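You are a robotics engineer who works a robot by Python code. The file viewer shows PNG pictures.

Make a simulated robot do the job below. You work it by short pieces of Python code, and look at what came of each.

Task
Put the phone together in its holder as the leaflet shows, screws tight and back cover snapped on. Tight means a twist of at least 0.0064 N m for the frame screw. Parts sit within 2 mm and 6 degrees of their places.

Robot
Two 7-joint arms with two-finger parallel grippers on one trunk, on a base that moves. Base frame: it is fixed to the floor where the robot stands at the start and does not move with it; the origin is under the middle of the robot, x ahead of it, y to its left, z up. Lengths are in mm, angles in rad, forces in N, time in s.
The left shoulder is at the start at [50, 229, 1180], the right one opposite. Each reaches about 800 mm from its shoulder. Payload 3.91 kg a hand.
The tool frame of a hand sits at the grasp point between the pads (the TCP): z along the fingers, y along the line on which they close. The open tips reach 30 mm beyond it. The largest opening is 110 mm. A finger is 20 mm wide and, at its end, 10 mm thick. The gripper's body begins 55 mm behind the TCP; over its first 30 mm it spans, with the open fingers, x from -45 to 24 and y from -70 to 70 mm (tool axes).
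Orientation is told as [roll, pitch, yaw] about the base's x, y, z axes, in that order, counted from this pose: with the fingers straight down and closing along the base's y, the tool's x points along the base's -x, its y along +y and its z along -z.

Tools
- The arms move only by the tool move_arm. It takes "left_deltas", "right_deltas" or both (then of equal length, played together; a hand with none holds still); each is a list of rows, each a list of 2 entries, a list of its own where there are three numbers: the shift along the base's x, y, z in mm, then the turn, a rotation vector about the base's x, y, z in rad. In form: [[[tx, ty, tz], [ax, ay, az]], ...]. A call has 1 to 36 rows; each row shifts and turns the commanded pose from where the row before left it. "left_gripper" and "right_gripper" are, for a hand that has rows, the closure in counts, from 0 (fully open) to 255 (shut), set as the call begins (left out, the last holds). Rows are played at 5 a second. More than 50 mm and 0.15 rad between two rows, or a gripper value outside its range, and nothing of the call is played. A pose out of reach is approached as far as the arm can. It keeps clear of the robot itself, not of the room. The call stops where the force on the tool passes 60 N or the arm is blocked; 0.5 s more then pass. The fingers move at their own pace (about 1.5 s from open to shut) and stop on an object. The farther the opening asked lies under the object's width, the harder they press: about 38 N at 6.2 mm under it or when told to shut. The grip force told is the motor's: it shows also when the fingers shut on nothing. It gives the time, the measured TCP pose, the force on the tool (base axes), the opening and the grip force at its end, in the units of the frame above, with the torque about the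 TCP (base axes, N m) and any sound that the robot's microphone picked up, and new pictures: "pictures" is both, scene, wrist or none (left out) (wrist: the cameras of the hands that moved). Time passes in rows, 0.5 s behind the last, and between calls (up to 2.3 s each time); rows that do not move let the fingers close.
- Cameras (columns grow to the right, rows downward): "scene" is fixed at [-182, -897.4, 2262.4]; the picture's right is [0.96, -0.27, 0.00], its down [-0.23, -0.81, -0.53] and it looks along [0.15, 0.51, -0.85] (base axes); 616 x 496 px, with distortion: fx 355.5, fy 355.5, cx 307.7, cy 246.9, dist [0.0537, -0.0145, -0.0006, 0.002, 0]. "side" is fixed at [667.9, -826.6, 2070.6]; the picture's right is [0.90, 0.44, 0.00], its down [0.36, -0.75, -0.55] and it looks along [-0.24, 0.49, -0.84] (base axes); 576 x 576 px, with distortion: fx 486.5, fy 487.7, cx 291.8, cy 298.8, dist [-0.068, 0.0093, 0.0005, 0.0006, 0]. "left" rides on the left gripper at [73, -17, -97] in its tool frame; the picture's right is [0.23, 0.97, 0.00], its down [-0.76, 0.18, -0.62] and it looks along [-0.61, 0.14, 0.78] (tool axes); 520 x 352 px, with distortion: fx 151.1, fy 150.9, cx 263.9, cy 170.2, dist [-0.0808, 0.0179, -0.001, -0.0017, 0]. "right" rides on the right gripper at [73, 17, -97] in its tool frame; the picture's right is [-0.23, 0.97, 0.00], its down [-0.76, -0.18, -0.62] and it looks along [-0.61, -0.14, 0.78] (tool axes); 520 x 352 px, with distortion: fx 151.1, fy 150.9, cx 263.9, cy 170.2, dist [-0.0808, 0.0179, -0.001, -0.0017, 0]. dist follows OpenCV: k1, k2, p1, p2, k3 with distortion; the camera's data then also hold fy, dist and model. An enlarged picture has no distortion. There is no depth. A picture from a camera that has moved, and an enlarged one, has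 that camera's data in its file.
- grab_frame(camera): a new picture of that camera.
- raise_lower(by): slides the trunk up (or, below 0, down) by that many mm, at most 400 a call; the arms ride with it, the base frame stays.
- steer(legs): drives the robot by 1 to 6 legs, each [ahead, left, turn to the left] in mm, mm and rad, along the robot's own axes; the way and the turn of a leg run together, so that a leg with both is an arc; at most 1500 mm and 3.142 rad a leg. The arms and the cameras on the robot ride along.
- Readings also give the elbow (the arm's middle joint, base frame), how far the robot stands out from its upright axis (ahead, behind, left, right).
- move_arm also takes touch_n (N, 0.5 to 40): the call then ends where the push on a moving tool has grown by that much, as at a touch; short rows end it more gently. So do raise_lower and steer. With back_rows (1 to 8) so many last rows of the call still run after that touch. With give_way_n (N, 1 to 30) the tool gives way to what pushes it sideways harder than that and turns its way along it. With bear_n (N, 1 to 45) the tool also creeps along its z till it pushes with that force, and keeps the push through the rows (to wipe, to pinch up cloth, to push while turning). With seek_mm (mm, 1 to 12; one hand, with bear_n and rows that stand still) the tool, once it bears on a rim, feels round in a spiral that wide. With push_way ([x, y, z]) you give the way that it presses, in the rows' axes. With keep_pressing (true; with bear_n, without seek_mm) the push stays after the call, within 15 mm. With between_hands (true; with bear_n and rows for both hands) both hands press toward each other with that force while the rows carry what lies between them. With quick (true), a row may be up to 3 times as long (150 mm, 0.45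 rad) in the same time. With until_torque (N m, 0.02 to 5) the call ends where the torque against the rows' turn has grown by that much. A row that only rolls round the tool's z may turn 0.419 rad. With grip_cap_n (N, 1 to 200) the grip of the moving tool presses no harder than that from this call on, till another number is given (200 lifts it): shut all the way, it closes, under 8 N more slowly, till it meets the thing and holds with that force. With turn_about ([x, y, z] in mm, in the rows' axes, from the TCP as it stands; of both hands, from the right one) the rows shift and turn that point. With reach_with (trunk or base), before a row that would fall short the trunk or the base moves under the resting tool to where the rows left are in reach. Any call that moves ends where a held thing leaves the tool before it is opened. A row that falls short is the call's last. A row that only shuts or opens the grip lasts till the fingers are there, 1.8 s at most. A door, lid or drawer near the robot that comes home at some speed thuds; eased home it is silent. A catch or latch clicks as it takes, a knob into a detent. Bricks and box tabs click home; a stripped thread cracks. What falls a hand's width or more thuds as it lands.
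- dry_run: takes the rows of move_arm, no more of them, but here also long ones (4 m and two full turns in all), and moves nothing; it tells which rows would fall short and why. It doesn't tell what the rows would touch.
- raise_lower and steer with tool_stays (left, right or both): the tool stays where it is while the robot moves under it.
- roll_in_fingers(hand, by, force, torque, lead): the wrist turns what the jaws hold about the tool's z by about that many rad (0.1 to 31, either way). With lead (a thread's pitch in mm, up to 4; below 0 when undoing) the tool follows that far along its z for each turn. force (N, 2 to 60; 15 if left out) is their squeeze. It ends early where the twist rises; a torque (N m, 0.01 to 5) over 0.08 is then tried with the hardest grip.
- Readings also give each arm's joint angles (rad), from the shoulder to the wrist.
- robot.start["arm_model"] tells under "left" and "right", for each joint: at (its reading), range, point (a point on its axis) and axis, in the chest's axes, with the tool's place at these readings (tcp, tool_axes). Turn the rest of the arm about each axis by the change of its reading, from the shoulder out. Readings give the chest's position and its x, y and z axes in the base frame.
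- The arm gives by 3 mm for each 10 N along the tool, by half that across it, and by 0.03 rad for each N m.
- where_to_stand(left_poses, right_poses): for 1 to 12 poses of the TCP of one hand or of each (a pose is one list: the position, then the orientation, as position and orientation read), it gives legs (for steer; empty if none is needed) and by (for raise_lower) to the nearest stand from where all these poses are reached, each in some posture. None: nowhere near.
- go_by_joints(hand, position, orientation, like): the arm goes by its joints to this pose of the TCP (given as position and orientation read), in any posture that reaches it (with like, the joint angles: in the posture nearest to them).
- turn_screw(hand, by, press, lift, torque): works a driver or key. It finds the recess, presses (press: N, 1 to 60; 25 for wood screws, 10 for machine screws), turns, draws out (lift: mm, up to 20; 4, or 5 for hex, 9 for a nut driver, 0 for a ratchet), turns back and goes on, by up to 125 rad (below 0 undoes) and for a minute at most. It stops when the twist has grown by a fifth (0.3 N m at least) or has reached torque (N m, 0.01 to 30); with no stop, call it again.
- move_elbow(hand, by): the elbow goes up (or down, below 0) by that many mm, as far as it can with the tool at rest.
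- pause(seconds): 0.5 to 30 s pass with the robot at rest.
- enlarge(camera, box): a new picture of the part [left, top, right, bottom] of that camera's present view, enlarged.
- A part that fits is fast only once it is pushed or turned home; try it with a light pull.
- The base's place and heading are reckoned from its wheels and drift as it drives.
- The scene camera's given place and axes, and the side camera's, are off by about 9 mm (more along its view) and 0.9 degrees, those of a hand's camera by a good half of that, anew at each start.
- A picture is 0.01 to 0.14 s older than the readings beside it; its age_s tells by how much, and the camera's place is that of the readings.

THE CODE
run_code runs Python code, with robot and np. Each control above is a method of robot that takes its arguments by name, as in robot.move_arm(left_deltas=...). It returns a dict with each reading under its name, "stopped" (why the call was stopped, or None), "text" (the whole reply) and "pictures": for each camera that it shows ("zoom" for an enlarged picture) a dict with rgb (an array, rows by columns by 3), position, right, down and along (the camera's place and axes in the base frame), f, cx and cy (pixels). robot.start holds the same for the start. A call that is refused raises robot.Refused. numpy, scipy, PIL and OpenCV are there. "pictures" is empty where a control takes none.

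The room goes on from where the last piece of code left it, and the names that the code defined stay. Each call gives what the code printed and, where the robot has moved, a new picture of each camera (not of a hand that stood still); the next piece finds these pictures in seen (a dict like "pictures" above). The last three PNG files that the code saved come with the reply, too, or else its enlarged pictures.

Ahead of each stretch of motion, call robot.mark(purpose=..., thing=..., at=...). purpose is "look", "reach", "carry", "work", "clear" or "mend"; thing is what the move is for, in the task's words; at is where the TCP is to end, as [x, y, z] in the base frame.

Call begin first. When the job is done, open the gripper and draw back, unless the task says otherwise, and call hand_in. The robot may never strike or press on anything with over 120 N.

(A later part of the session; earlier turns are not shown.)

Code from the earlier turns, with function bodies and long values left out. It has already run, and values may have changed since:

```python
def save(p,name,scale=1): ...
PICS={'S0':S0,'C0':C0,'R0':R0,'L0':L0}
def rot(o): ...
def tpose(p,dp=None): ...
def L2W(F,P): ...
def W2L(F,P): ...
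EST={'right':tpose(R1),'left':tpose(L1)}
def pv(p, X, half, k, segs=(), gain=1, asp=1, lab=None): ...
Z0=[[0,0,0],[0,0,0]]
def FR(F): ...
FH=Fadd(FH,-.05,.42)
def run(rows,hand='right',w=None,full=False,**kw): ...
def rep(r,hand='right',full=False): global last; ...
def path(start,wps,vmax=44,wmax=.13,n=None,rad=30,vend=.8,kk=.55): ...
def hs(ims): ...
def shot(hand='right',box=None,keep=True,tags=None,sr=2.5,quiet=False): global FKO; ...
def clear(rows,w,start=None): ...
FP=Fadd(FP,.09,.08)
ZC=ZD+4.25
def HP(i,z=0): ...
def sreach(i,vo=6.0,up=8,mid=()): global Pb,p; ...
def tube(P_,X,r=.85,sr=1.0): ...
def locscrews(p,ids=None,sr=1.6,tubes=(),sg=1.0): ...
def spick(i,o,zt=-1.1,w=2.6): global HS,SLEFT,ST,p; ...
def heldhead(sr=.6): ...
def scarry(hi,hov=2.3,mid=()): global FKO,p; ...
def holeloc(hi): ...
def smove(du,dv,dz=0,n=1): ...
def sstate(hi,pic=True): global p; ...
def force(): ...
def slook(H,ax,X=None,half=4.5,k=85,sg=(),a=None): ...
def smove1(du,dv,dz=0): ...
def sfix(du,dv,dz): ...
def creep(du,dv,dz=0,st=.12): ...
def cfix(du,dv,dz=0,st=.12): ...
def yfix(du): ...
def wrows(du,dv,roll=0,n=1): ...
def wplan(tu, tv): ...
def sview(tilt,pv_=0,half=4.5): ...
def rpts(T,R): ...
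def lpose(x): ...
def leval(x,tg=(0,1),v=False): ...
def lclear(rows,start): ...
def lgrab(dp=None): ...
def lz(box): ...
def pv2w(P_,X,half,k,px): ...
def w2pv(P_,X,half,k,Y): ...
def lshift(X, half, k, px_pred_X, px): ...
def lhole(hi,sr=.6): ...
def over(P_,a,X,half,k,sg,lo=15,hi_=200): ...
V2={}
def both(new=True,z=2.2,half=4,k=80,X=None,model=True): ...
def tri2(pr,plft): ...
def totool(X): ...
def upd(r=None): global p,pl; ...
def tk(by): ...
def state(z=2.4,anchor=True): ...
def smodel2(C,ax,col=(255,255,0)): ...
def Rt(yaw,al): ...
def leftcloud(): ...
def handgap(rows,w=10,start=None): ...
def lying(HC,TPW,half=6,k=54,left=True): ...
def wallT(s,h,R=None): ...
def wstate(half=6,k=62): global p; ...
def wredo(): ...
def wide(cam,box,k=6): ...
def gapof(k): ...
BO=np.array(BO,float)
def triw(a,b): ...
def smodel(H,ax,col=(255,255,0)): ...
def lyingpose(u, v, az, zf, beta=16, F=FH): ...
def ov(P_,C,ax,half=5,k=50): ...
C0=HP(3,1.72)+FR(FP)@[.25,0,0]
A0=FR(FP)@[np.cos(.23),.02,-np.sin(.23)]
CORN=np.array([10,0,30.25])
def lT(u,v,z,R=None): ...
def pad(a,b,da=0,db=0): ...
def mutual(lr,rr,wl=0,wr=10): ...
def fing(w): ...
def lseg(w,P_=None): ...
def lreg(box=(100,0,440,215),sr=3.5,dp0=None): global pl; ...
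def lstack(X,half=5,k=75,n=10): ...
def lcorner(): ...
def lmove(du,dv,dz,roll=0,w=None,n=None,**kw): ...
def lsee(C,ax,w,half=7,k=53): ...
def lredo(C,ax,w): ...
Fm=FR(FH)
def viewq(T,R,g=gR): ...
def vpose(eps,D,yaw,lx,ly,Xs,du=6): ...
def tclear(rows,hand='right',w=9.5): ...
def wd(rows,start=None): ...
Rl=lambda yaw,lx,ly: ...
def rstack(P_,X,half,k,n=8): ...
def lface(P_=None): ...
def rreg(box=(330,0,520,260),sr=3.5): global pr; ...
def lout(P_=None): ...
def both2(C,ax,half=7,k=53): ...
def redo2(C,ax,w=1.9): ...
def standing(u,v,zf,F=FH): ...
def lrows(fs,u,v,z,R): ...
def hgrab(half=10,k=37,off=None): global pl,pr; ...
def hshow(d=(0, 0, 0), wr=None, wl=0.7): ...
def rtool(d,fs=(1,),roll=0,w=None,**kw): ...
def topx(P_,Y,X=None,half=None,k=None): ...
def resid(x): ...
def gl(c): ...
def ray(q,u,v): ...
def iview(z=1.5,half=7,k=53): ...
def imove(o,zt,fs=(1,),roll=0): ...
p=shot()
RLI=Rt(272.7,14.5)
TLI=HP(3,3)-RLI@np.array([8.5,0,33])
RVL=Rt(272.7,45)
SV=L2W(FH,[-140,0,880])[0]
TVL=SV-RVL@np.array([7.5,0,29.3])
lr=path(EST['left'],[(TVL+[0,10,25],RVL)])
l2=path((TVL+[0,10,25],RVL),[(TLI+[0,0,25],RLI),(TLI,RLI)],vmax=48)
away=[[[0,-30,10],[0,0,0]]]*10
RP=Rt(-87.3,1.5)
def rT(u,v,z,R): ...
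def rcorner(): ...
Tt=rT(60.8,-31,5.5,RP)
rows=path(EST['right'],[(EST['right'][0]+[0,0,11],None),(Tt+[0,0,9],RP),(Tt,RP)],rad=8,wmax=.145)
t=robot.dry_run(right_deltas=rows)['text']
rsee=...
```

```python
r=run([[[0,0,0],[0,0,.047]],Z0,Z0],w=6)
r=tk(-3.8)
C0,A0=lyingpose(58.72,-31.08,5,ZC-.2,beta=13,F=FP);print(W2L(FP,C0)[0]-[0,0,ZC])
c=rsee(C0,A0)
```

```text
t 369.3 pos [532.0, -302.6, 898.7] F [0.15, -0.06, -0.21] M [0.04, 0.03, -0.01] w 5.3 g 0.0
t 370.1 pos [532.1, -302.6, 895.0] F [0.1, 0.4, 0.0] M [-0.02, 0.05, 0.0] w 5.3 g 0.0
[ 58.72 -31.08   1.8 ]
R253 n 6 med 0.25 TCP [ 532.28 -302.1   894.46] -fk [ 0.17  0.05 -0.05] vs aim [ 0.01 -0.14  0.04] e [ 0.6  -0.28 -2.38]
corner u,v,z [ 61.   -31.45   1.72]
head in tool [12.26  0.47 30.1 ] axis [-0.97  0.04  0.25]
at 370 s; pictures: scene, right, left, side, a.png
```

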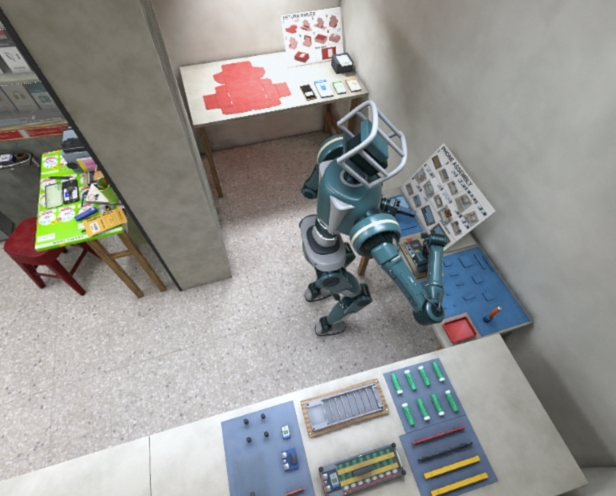

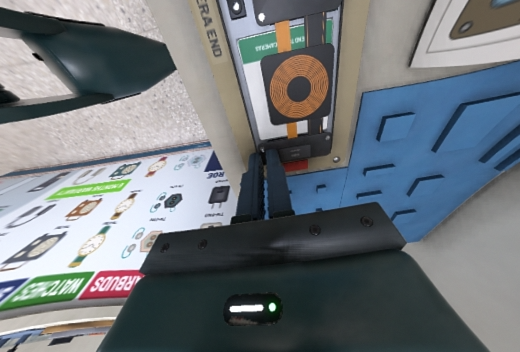

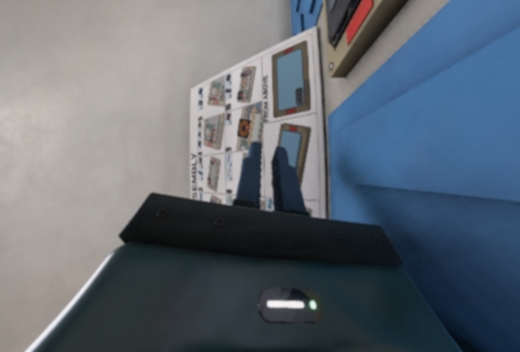

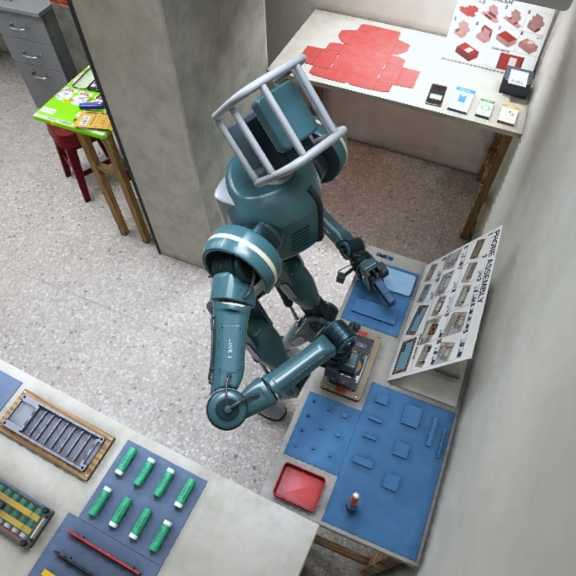

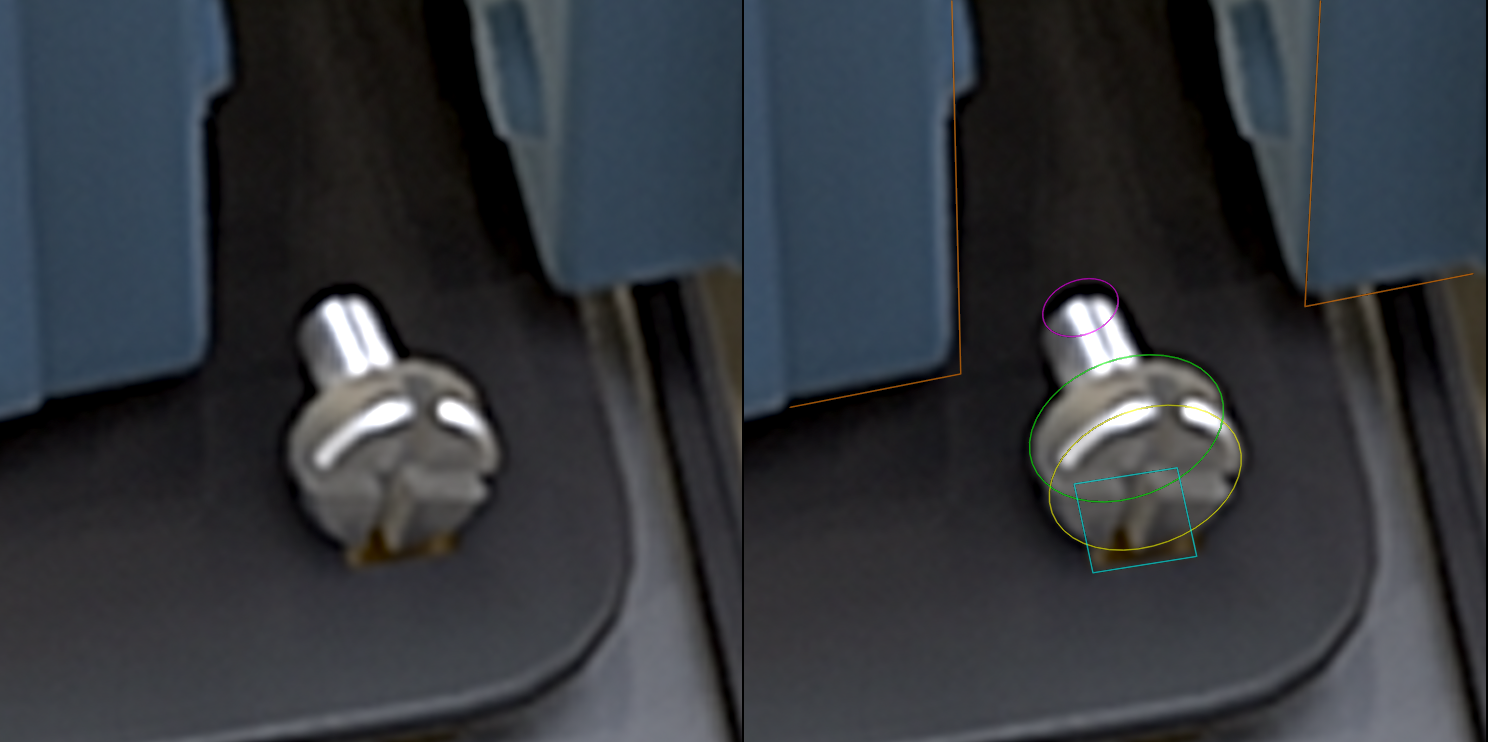

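```python
C0,A0=lyingpose(58.63,-31.08,4,ZC-.2,beta=13,F=FP)
r=run([[(FR(FP)@[-.35,.4,-.3]).tolist(),[0,0,0]],Z0,Z0,Z0])
c=rsee(C0,A0)
```

```text
t 370.9 pos [532.5, -301.8, 894.3] F [0.21, -0.18, 0.14] M [-0.01, -0.02, 0.03] w 5.3 g 0.1
R254 n 6 med 0.37 TCP [ 532.5  -301.22  894.36] -fk [-0.42  0.48 -0.42] vs aim [-0.16  0.37  0.23] e [ 0.43  0.22 -2.18]
corner u,v,z [ 60.14 -31.18   1.61]
head in tool [11.5   0.17 30.02] axis [-0.97  0.02  0.25]
at 371 s; pictures: scene, side, a.png
```

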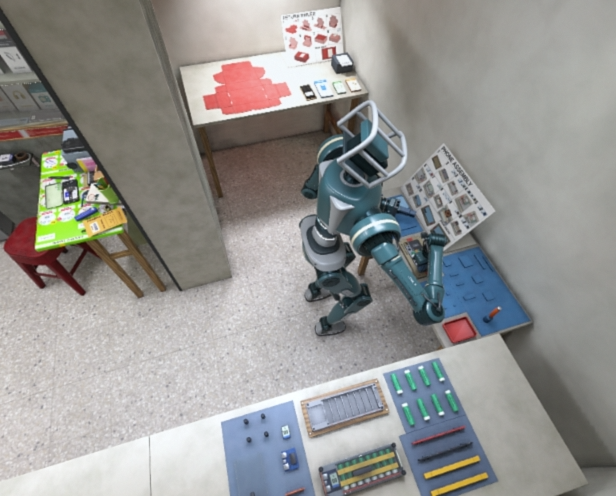

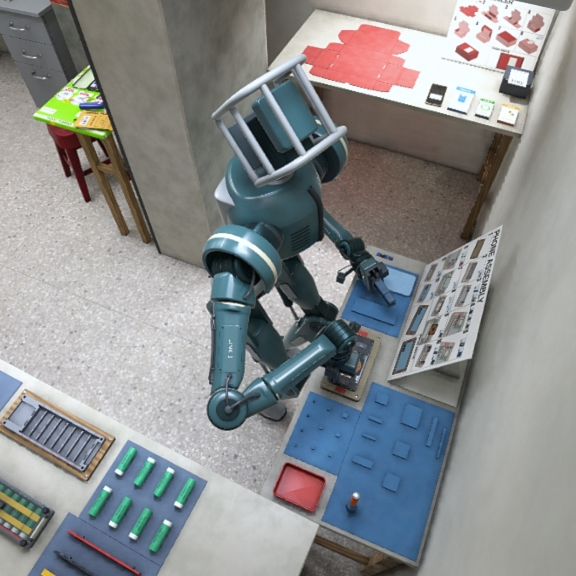

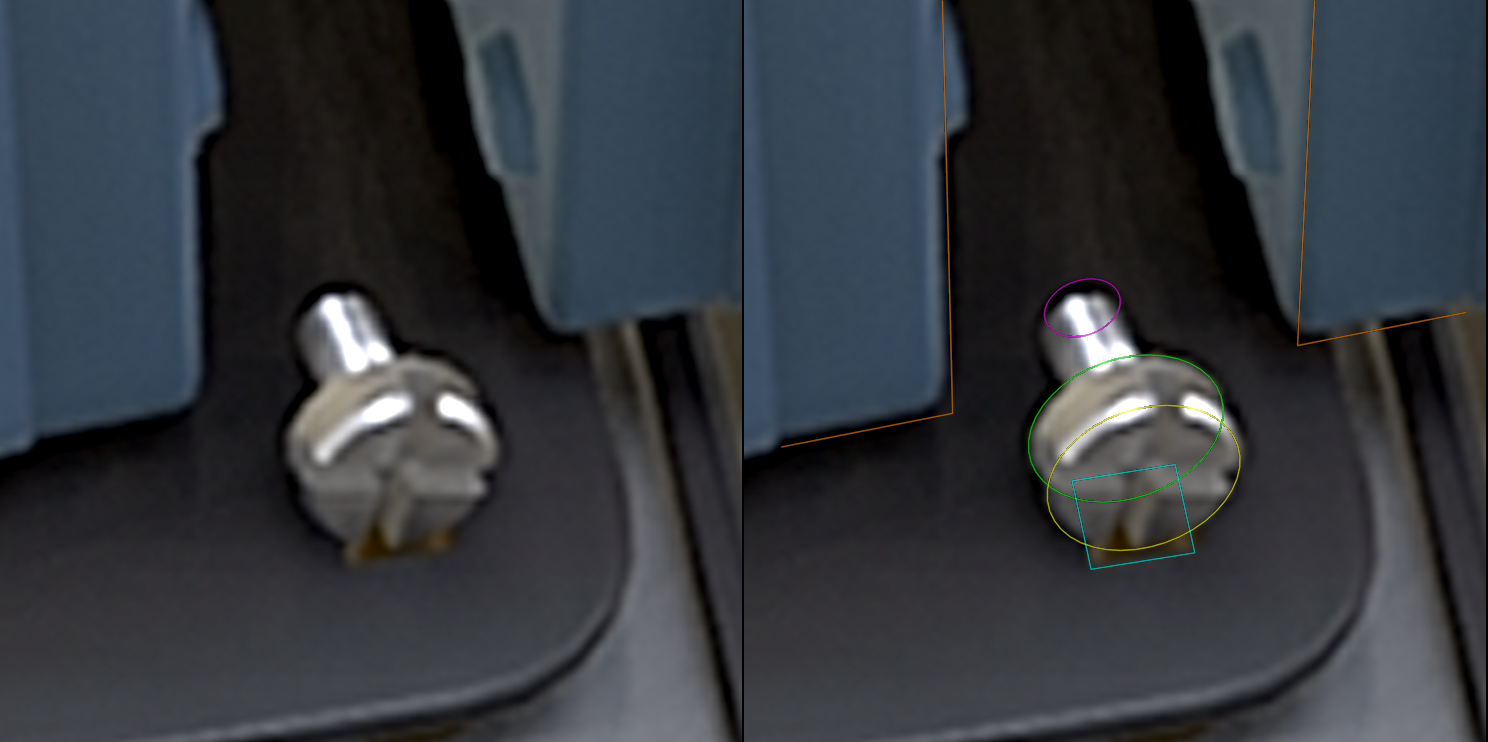

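```python
r=tk(-1.5)
c=rsee(C0,A0)
```

```text
t 371.6 pos [531.9, -302.4, 893.6] F [0.2, -0.6, -0.6] M [-0.03, 0.03, 0.02] w 5.3 g 0.0
R255 n 5 med 0.20 TCP [ 532.61 -301.14  893.02] -fk [0.1  0.79 1.95] vs aim [-0.04  0.45  0.39] e [ 0.55  0.31 -2.02]
corner u,v,z [ 60.06 -31.04   0.27]
head in tool [11.38  0.03 28.68] axis [-0.97  0.02  0.25]
at 372 s; pictures: scene, side, a.png
```

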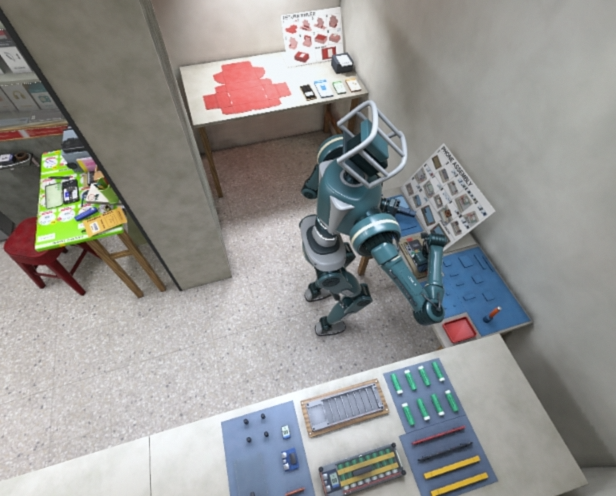

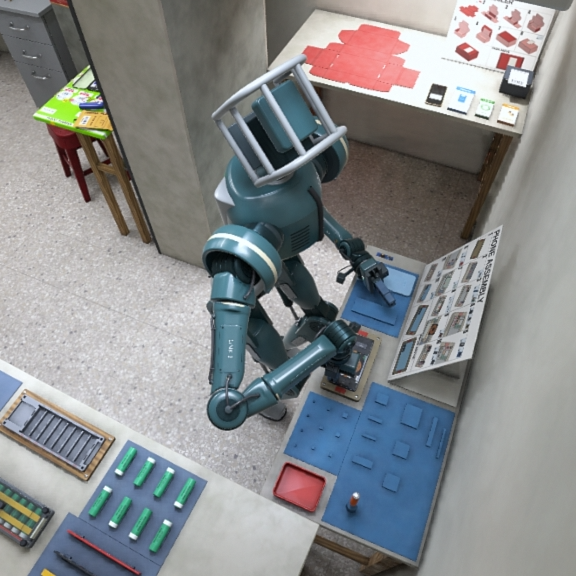

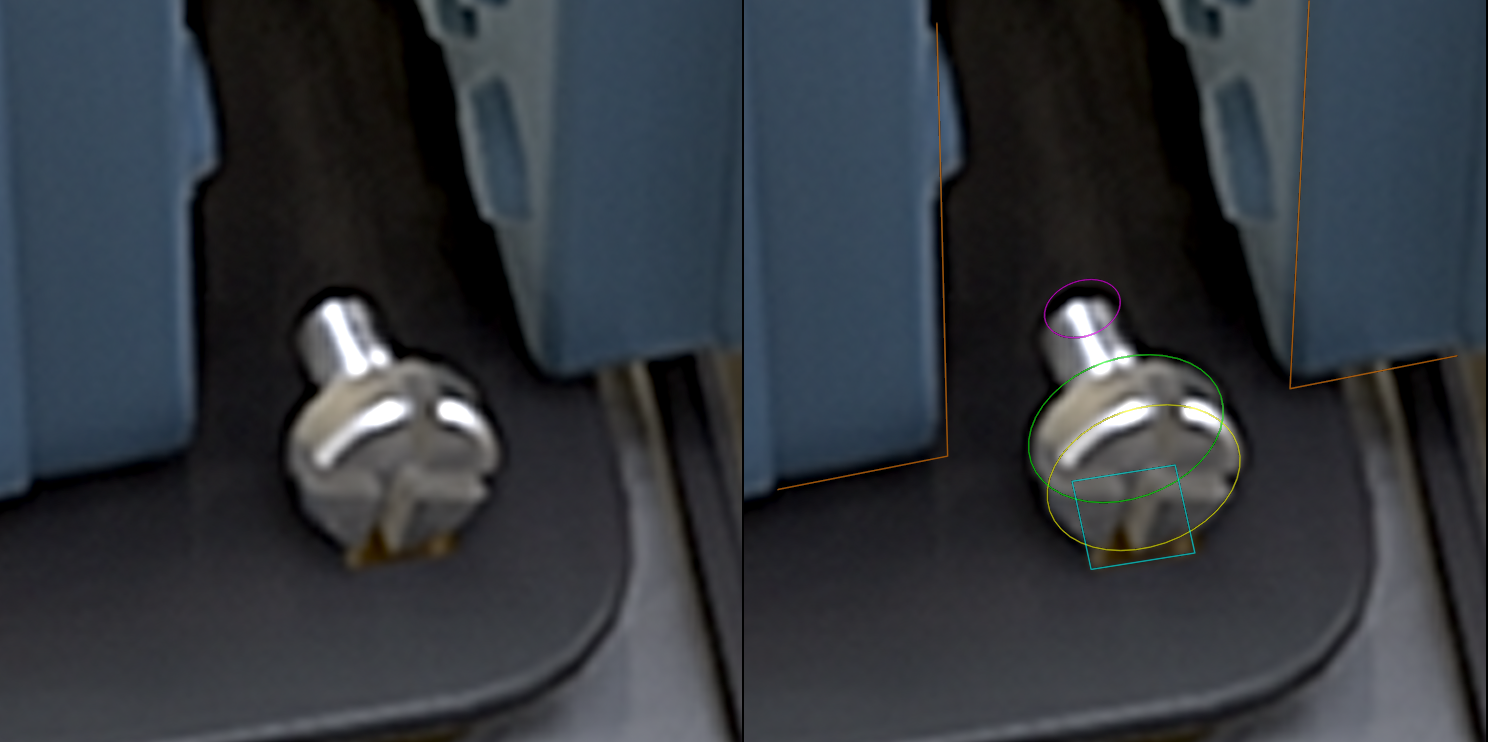

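```python
r=tk(-.7);r=robot.pause(seconds=.5);rep(r)
c=rsee(C0,A0)
```

```text
t 372.3 pos [531.8, -302.4, 893.3] F [-0.3, -0.6, -0.9] M [0.0, -0.05, 0.0] w 5.3 g 0.0
t 372.8 pos [531.8, -302.3, 893.3] F [0.15, -0.63, -0.01] M [0.02, -0.01, -0.02] w 5.3 g 0.1
R256 n 6 med 0.30 TCP [ 532.5  -301.06  892.72] -fk [-0.23  0.51 -0.59] vs aim [-0.16  0.53  0.8 ] e [ 0.43  0.39 -1.62]
corner u,v,z [ 59.99 -31.16  -0.03]
head in tool [11.31  0.14 28.38] axis [-0.97  0.02  0.25]
at 373 s; pictures: scene, side, a.png
```

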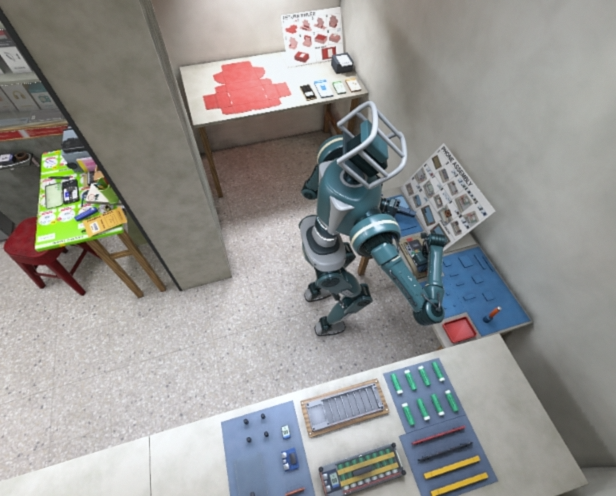

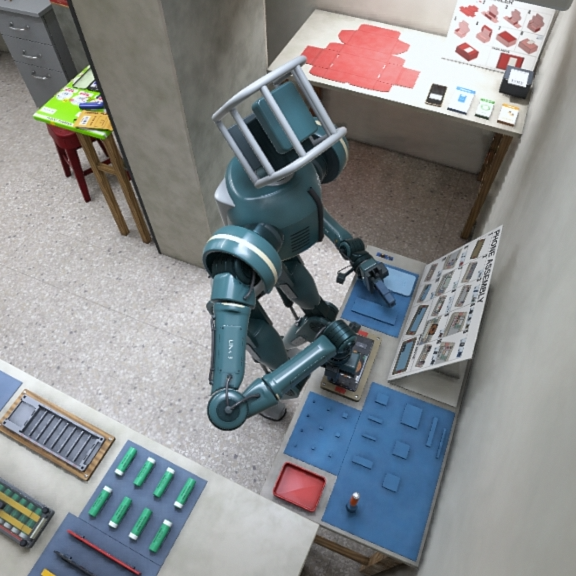

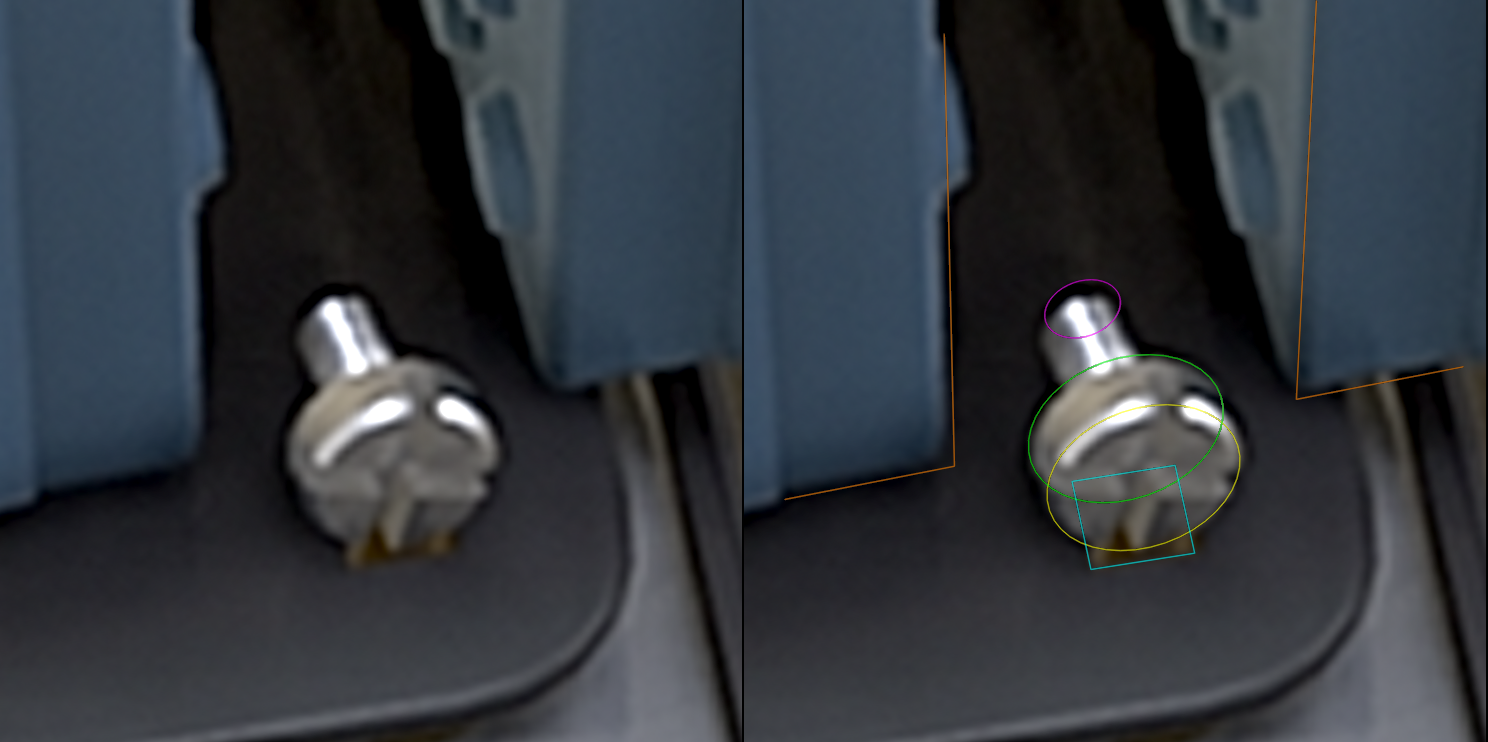

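```python
r=run([[(FR(FP)@[.33,.08,0]).tolist(),[0,0,0]],Z0,Z0,Z0])
c=rsee(C0,A0)
```

```text
t 373.9 pos [531.8, -302.3, 893.3] F [-0.01, 0.07, 0.35] M [0.0, 0.0, 0.0] w 5.3 g 0.0
R257 n 6 med 0.26 TCP [ 532.5  -301.05  892.75] -fk [-0.23  0.52 -0.57] vs aim [-0.25  0.86  0.82] e [ 0.34  0.72 -1.6 ]
corner u,v,z [ 59.99 -31.15  -0.  ]
head in tool [11.3   0.13 28.4 ] axis [-0.97  0.02  0.25]
at 374 s; pictures: scene, side, a.png
```

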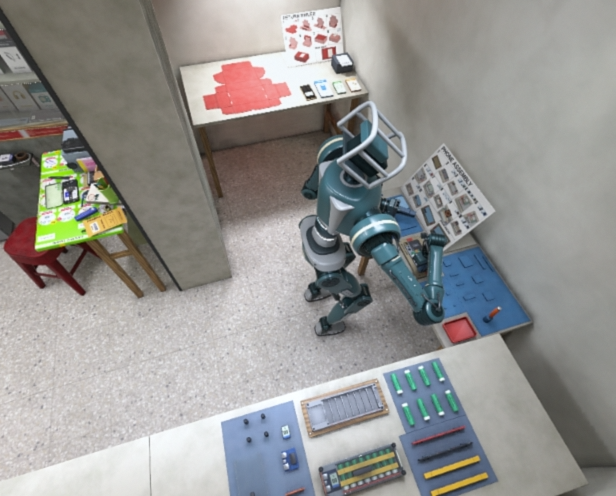

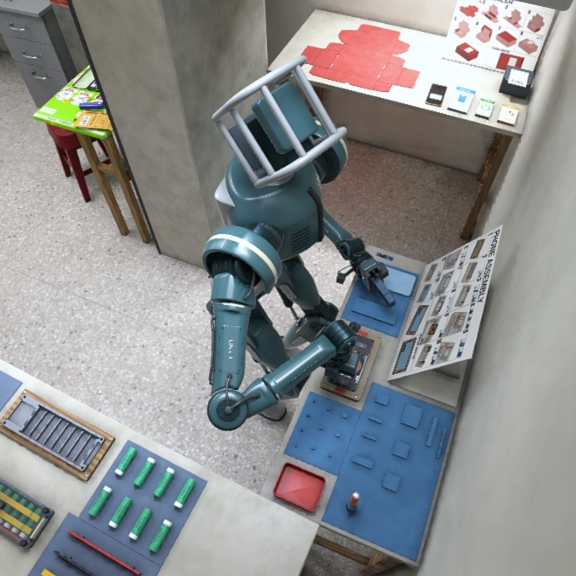

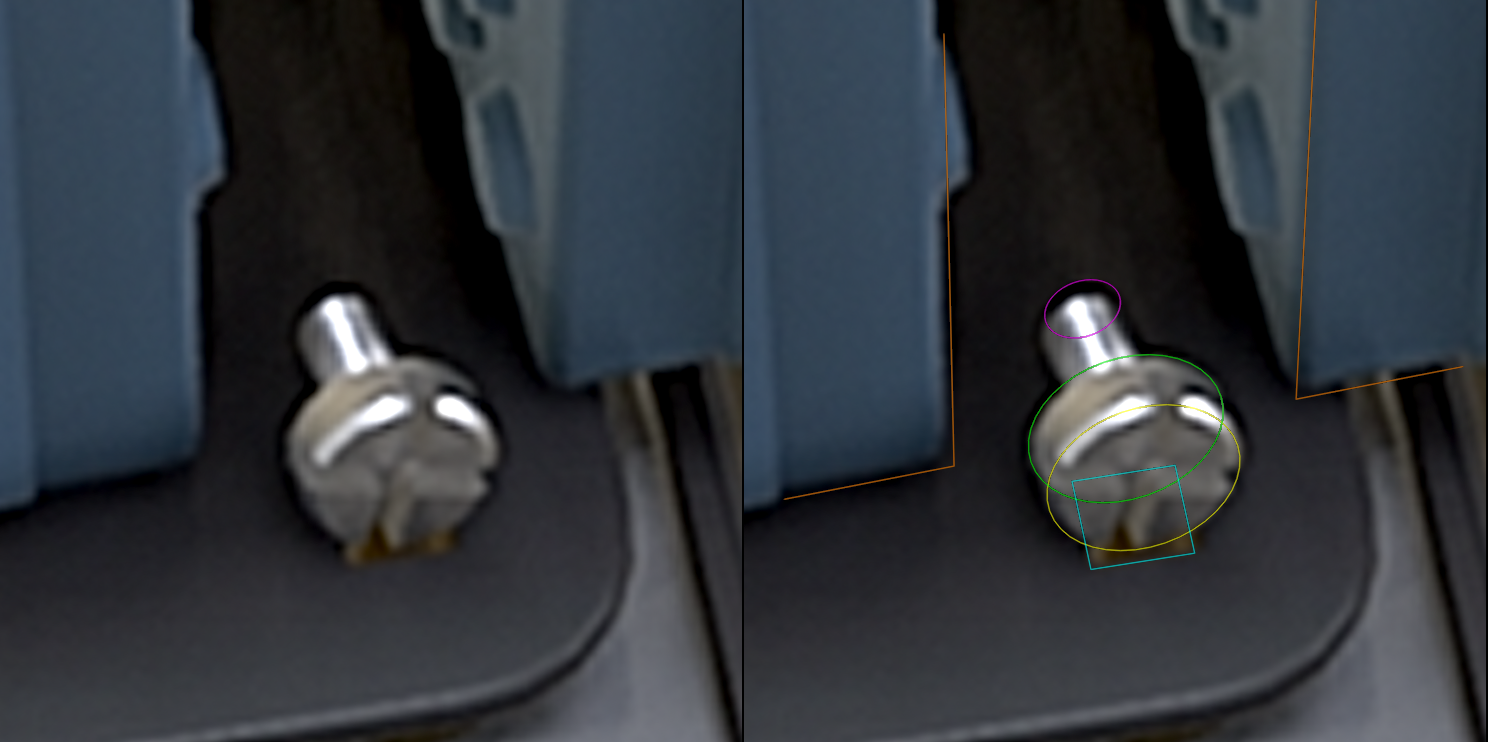

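```python
r=run([[(FR(FP)@[.3,.05,0]).tolist(),[0,0,0]],Z0,Z0,Z0])
c=rsee(C0,A0)
```

```text
t 374.9 pos [531.8, -302.3, 893.2] F [0.27, 0.19, 2.77] M [0.05, 0.02, 0.01] w 5.2 g 0.1
R258 n 6 med 0.23 TCP [ 532.55 -301.04  892.71] -fk [-0.18  0.53 -0.6 ] vs aim [-0.27  1.17  0.78] e [ 0.33  1.03 -1.63]
corner u,v,z [ 59.98 -31.1   -0.04]
head in tool [11.29  0.08 28.37] axis [-0.97  0.02  0.25]
at 375 s; pictures: scene, side, a.png
```

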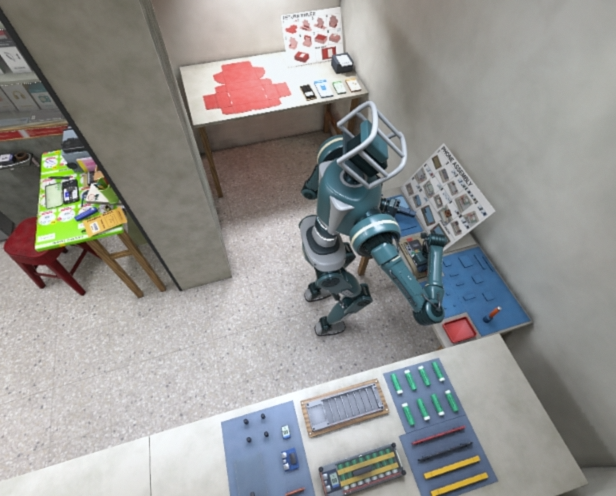

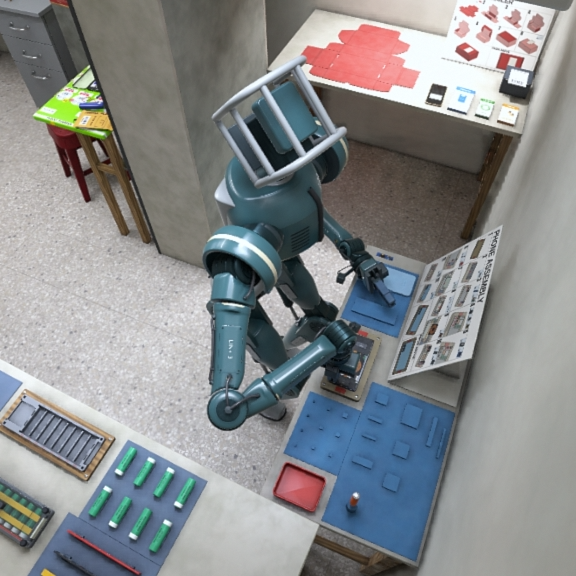

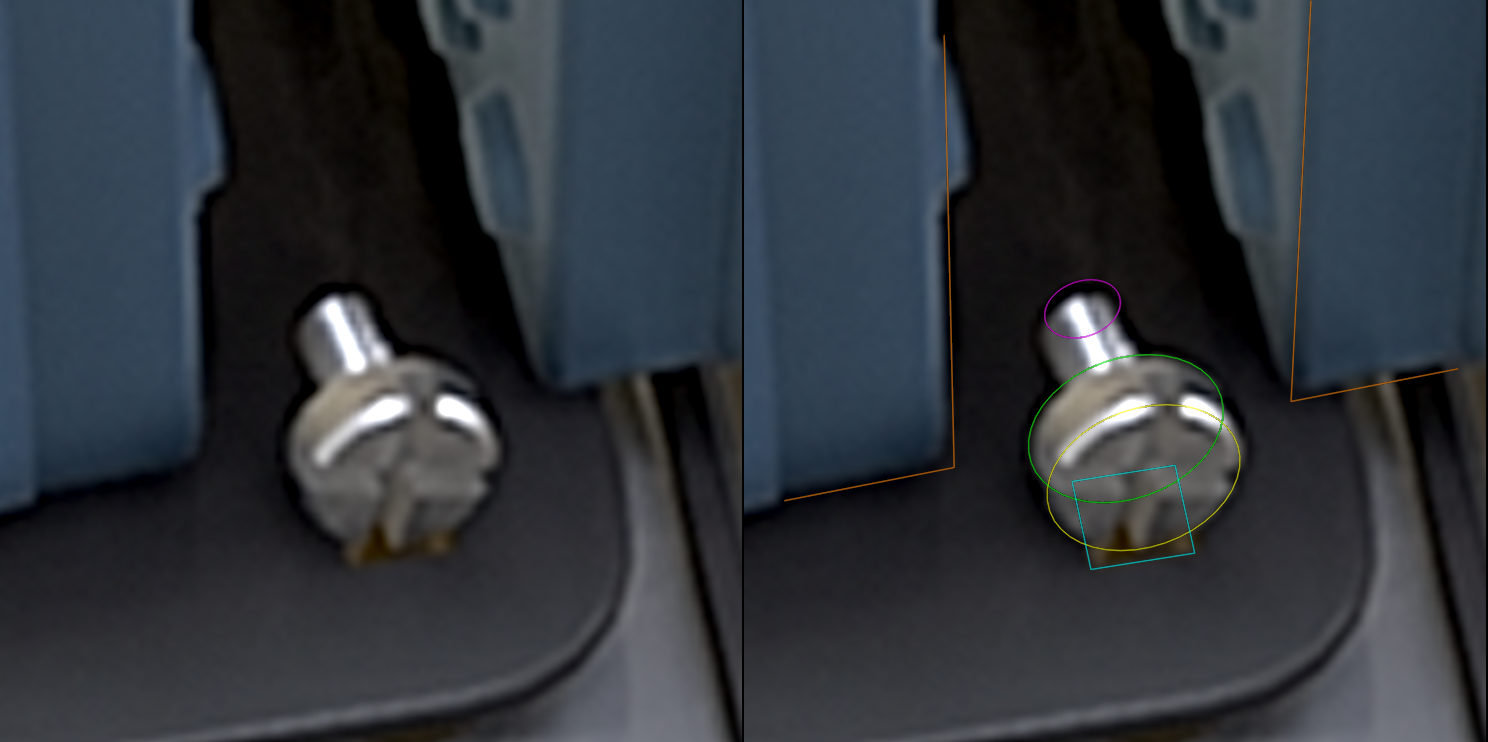

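```python
r=run([[(FR(FP)@[.1,0,.7]).tolist(),[0,0,0]],Z0,Z0,Z0])
c=rsee(C0,A0)
```

```text
t 375.9 pos [531.8, -302.3, 893.2] F [0.26, -0.07, 2.72] M [0.03, 0.02, 0.0] w 5.2 g 0.0
R259 n 6 med 0.31 TCP [ 532.55 -301.05  892.72] -fk [-0.18  0.53 -0.6 ] vs aim [-0.27  1.27  0.09] e [ 0.32  1.12 -2.33]
corner u,v,z [ 59.98 -31.1   -0.03]
head in tool [11.29  0.08 28.37] axis [-0.97  0.02  0.25]
at 376 s; pictures: scene, side, a.png
```

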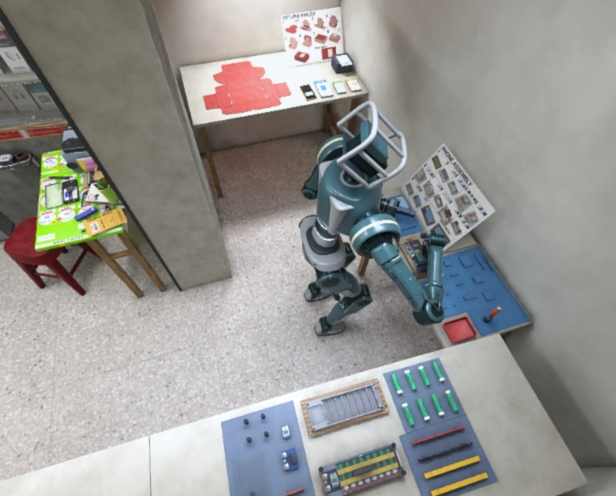

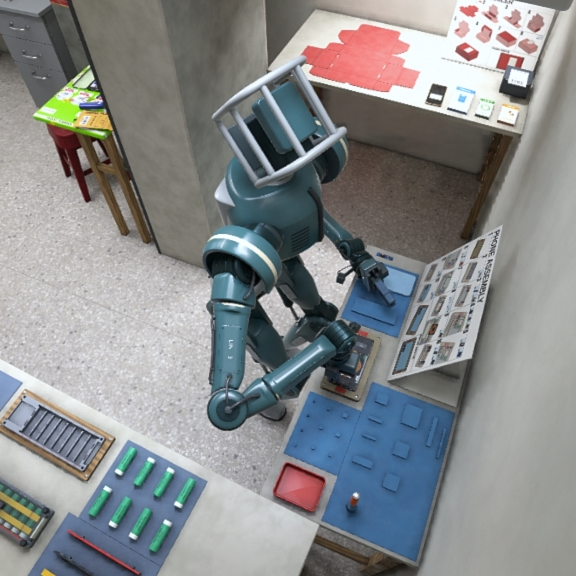

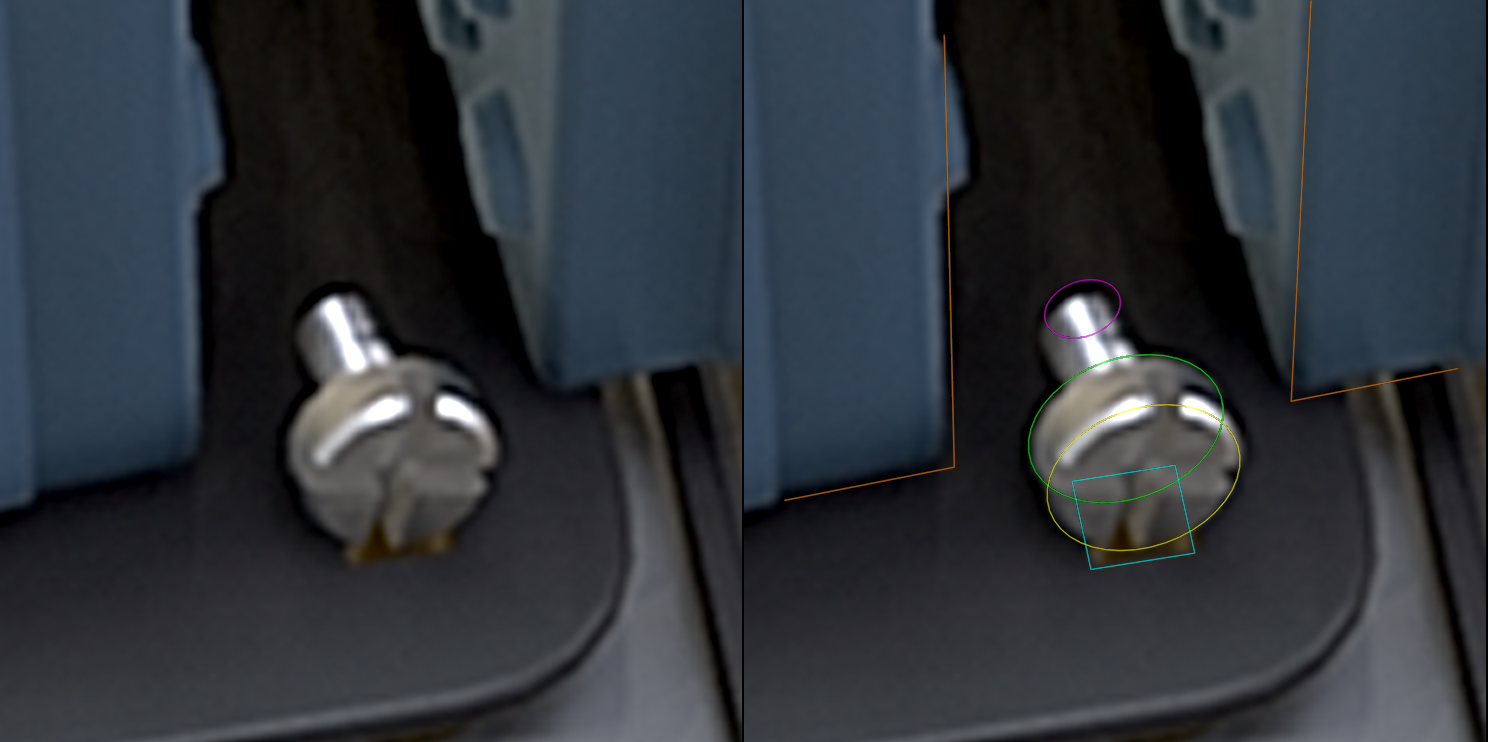

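```python
r=run([[(FR(FP)@[0,0,.4]).tolist(),[0,0,0]],Z0,Z0,Z0])
c=rsee(C0,A0)
```

```text
t 376.9 pos [532.5, -301.5, 893.1] F [0.49, -0.46, 0.13] M [0.02, 0.0, 0.0] w 5.3 g 0.1
R260 n 6 med 0.24 TCP [ 532.3  -301.98  892.83] -fk [ 0.44  0.63 -0.51] vs aim [-0.52  0.33 -0.2 ] e [ 0.07  0.19 -2.61]
corner u,v,z [ 60.91 -31.42   0.07]
head in tool [12.21  0.44 28.46] axis [-0.97  0.02  0.25]
at 377 s; pictures: scene, side, a.png
```

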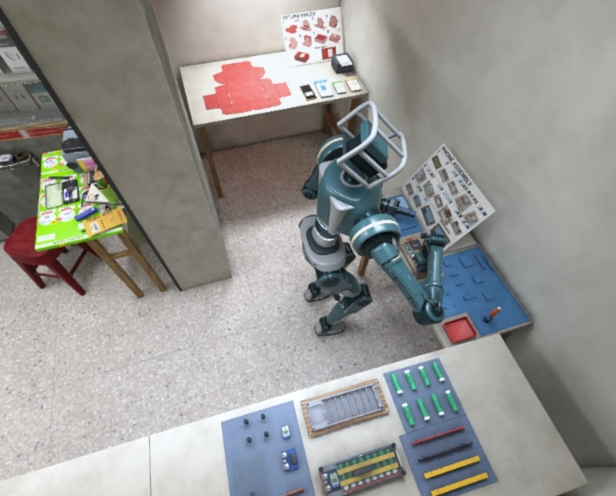

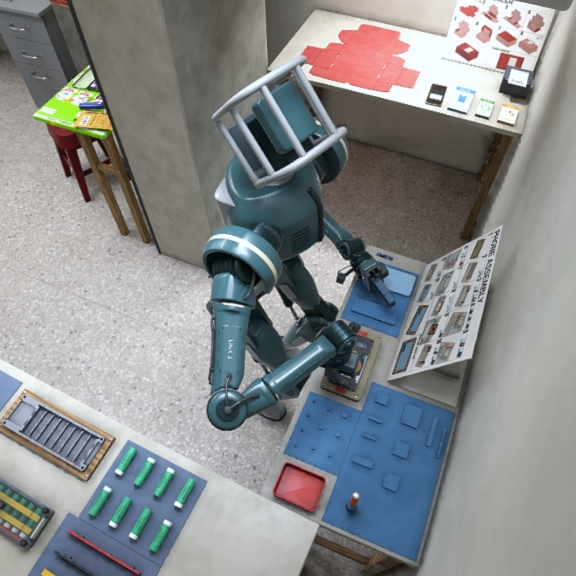

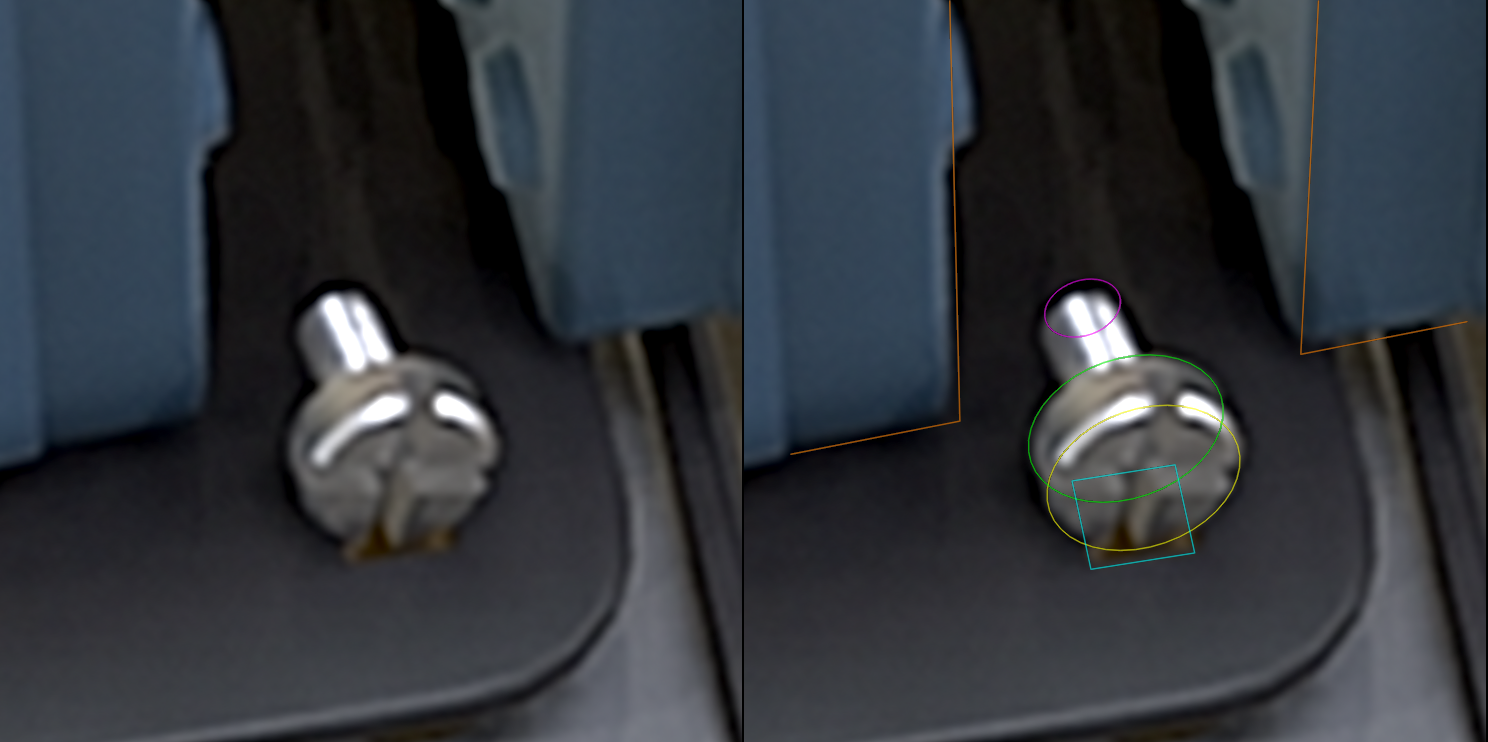

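```python
r=run([[[0,0,0],[0,0,-.045]],Z0,Z0])
c=rsee(C0,A0)
```

```text
t 377.6 pos [533.4, -302.3, 892.6] F [-0.16, 0.01, 0.0] M [0.0, -0.01, 0.0] w 5.3 g 0.1
R261 n 6 med 0.13 TCP [ 533.01 -301.26  893.54] -fk [-0.2   0.48 -0.64] vs aim [0.19 1.05 0.51] e [ 0.78  0.91 -1.9 ]
corner u,v,z [ 60.2  -30.27   0.8 ]
head in tool [11.54 -0.81 29.2 ] axis [-0.97  0.07  0.25]
at 378 s; pictures: scene, side, a.png
```

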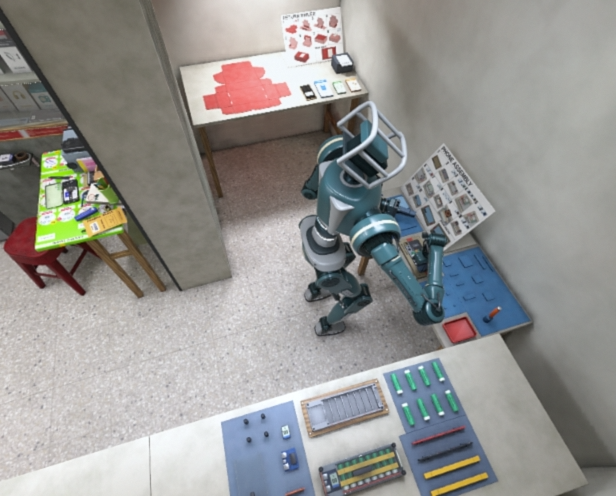

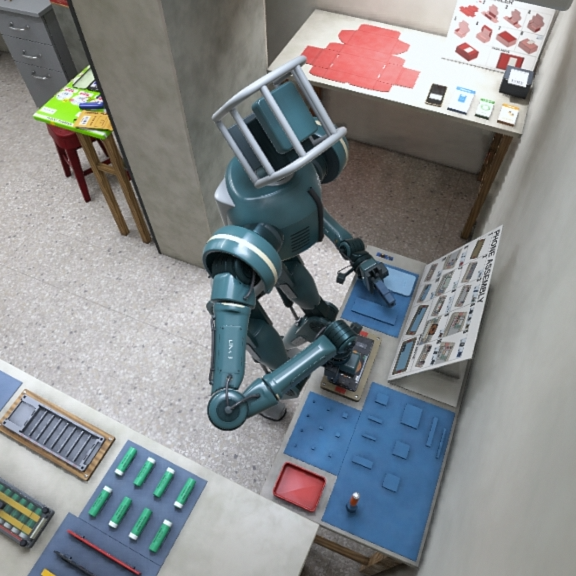

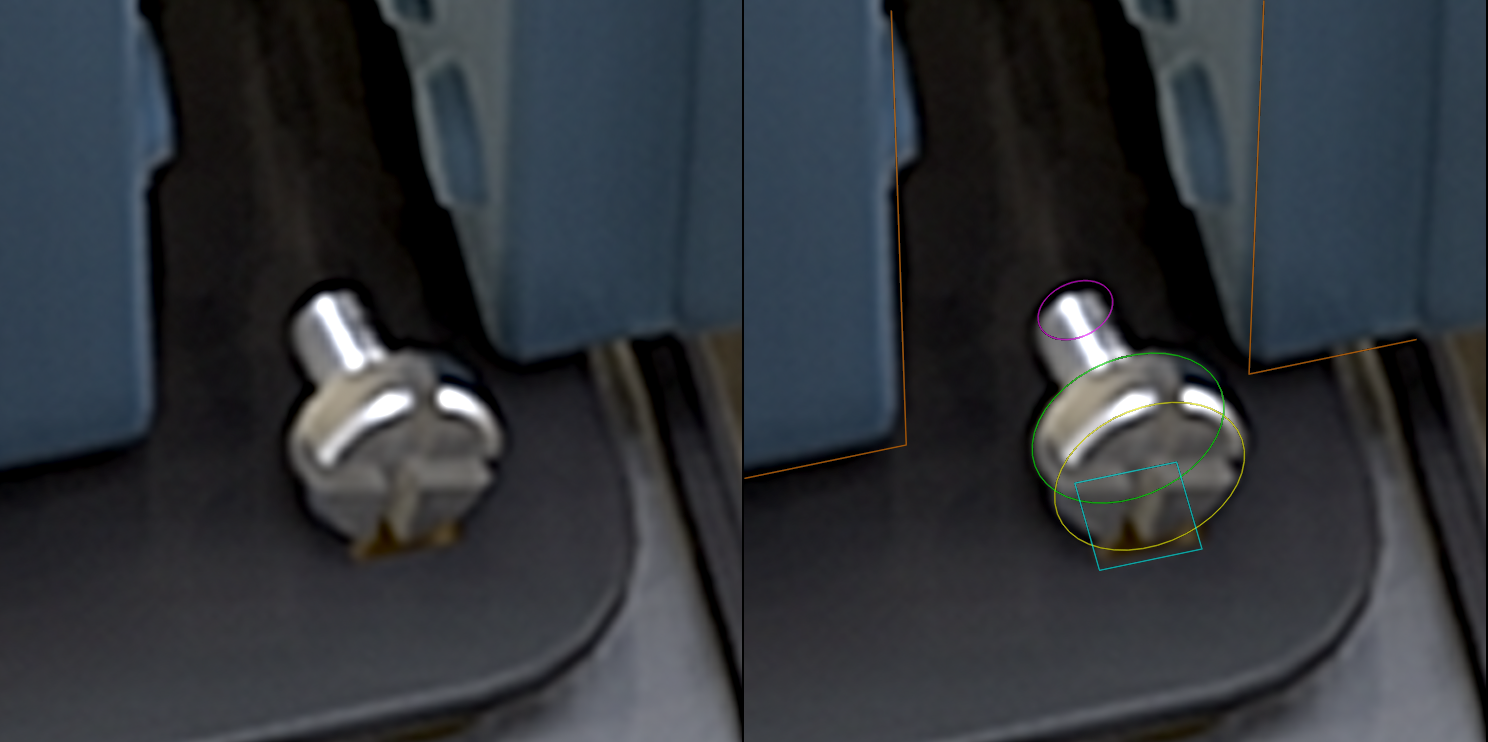

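```python
c=rsee(C0,A0)
```

```text
R262 n 6 med 0.11 TCP [ 533.01 -301.26  893.54] -fk [-0.2   0.48 -0.64] vs aim [0.19 1.06 0.51] e [ 0.78  0.91 -1.9 ]
corner u,v,z [ 60.2  -30.27   0.79]
head in tool [11.54 -0.81 29.2 ] axis [-0.97  0.07  0.25]
at 378 s; pictures: a.png
```

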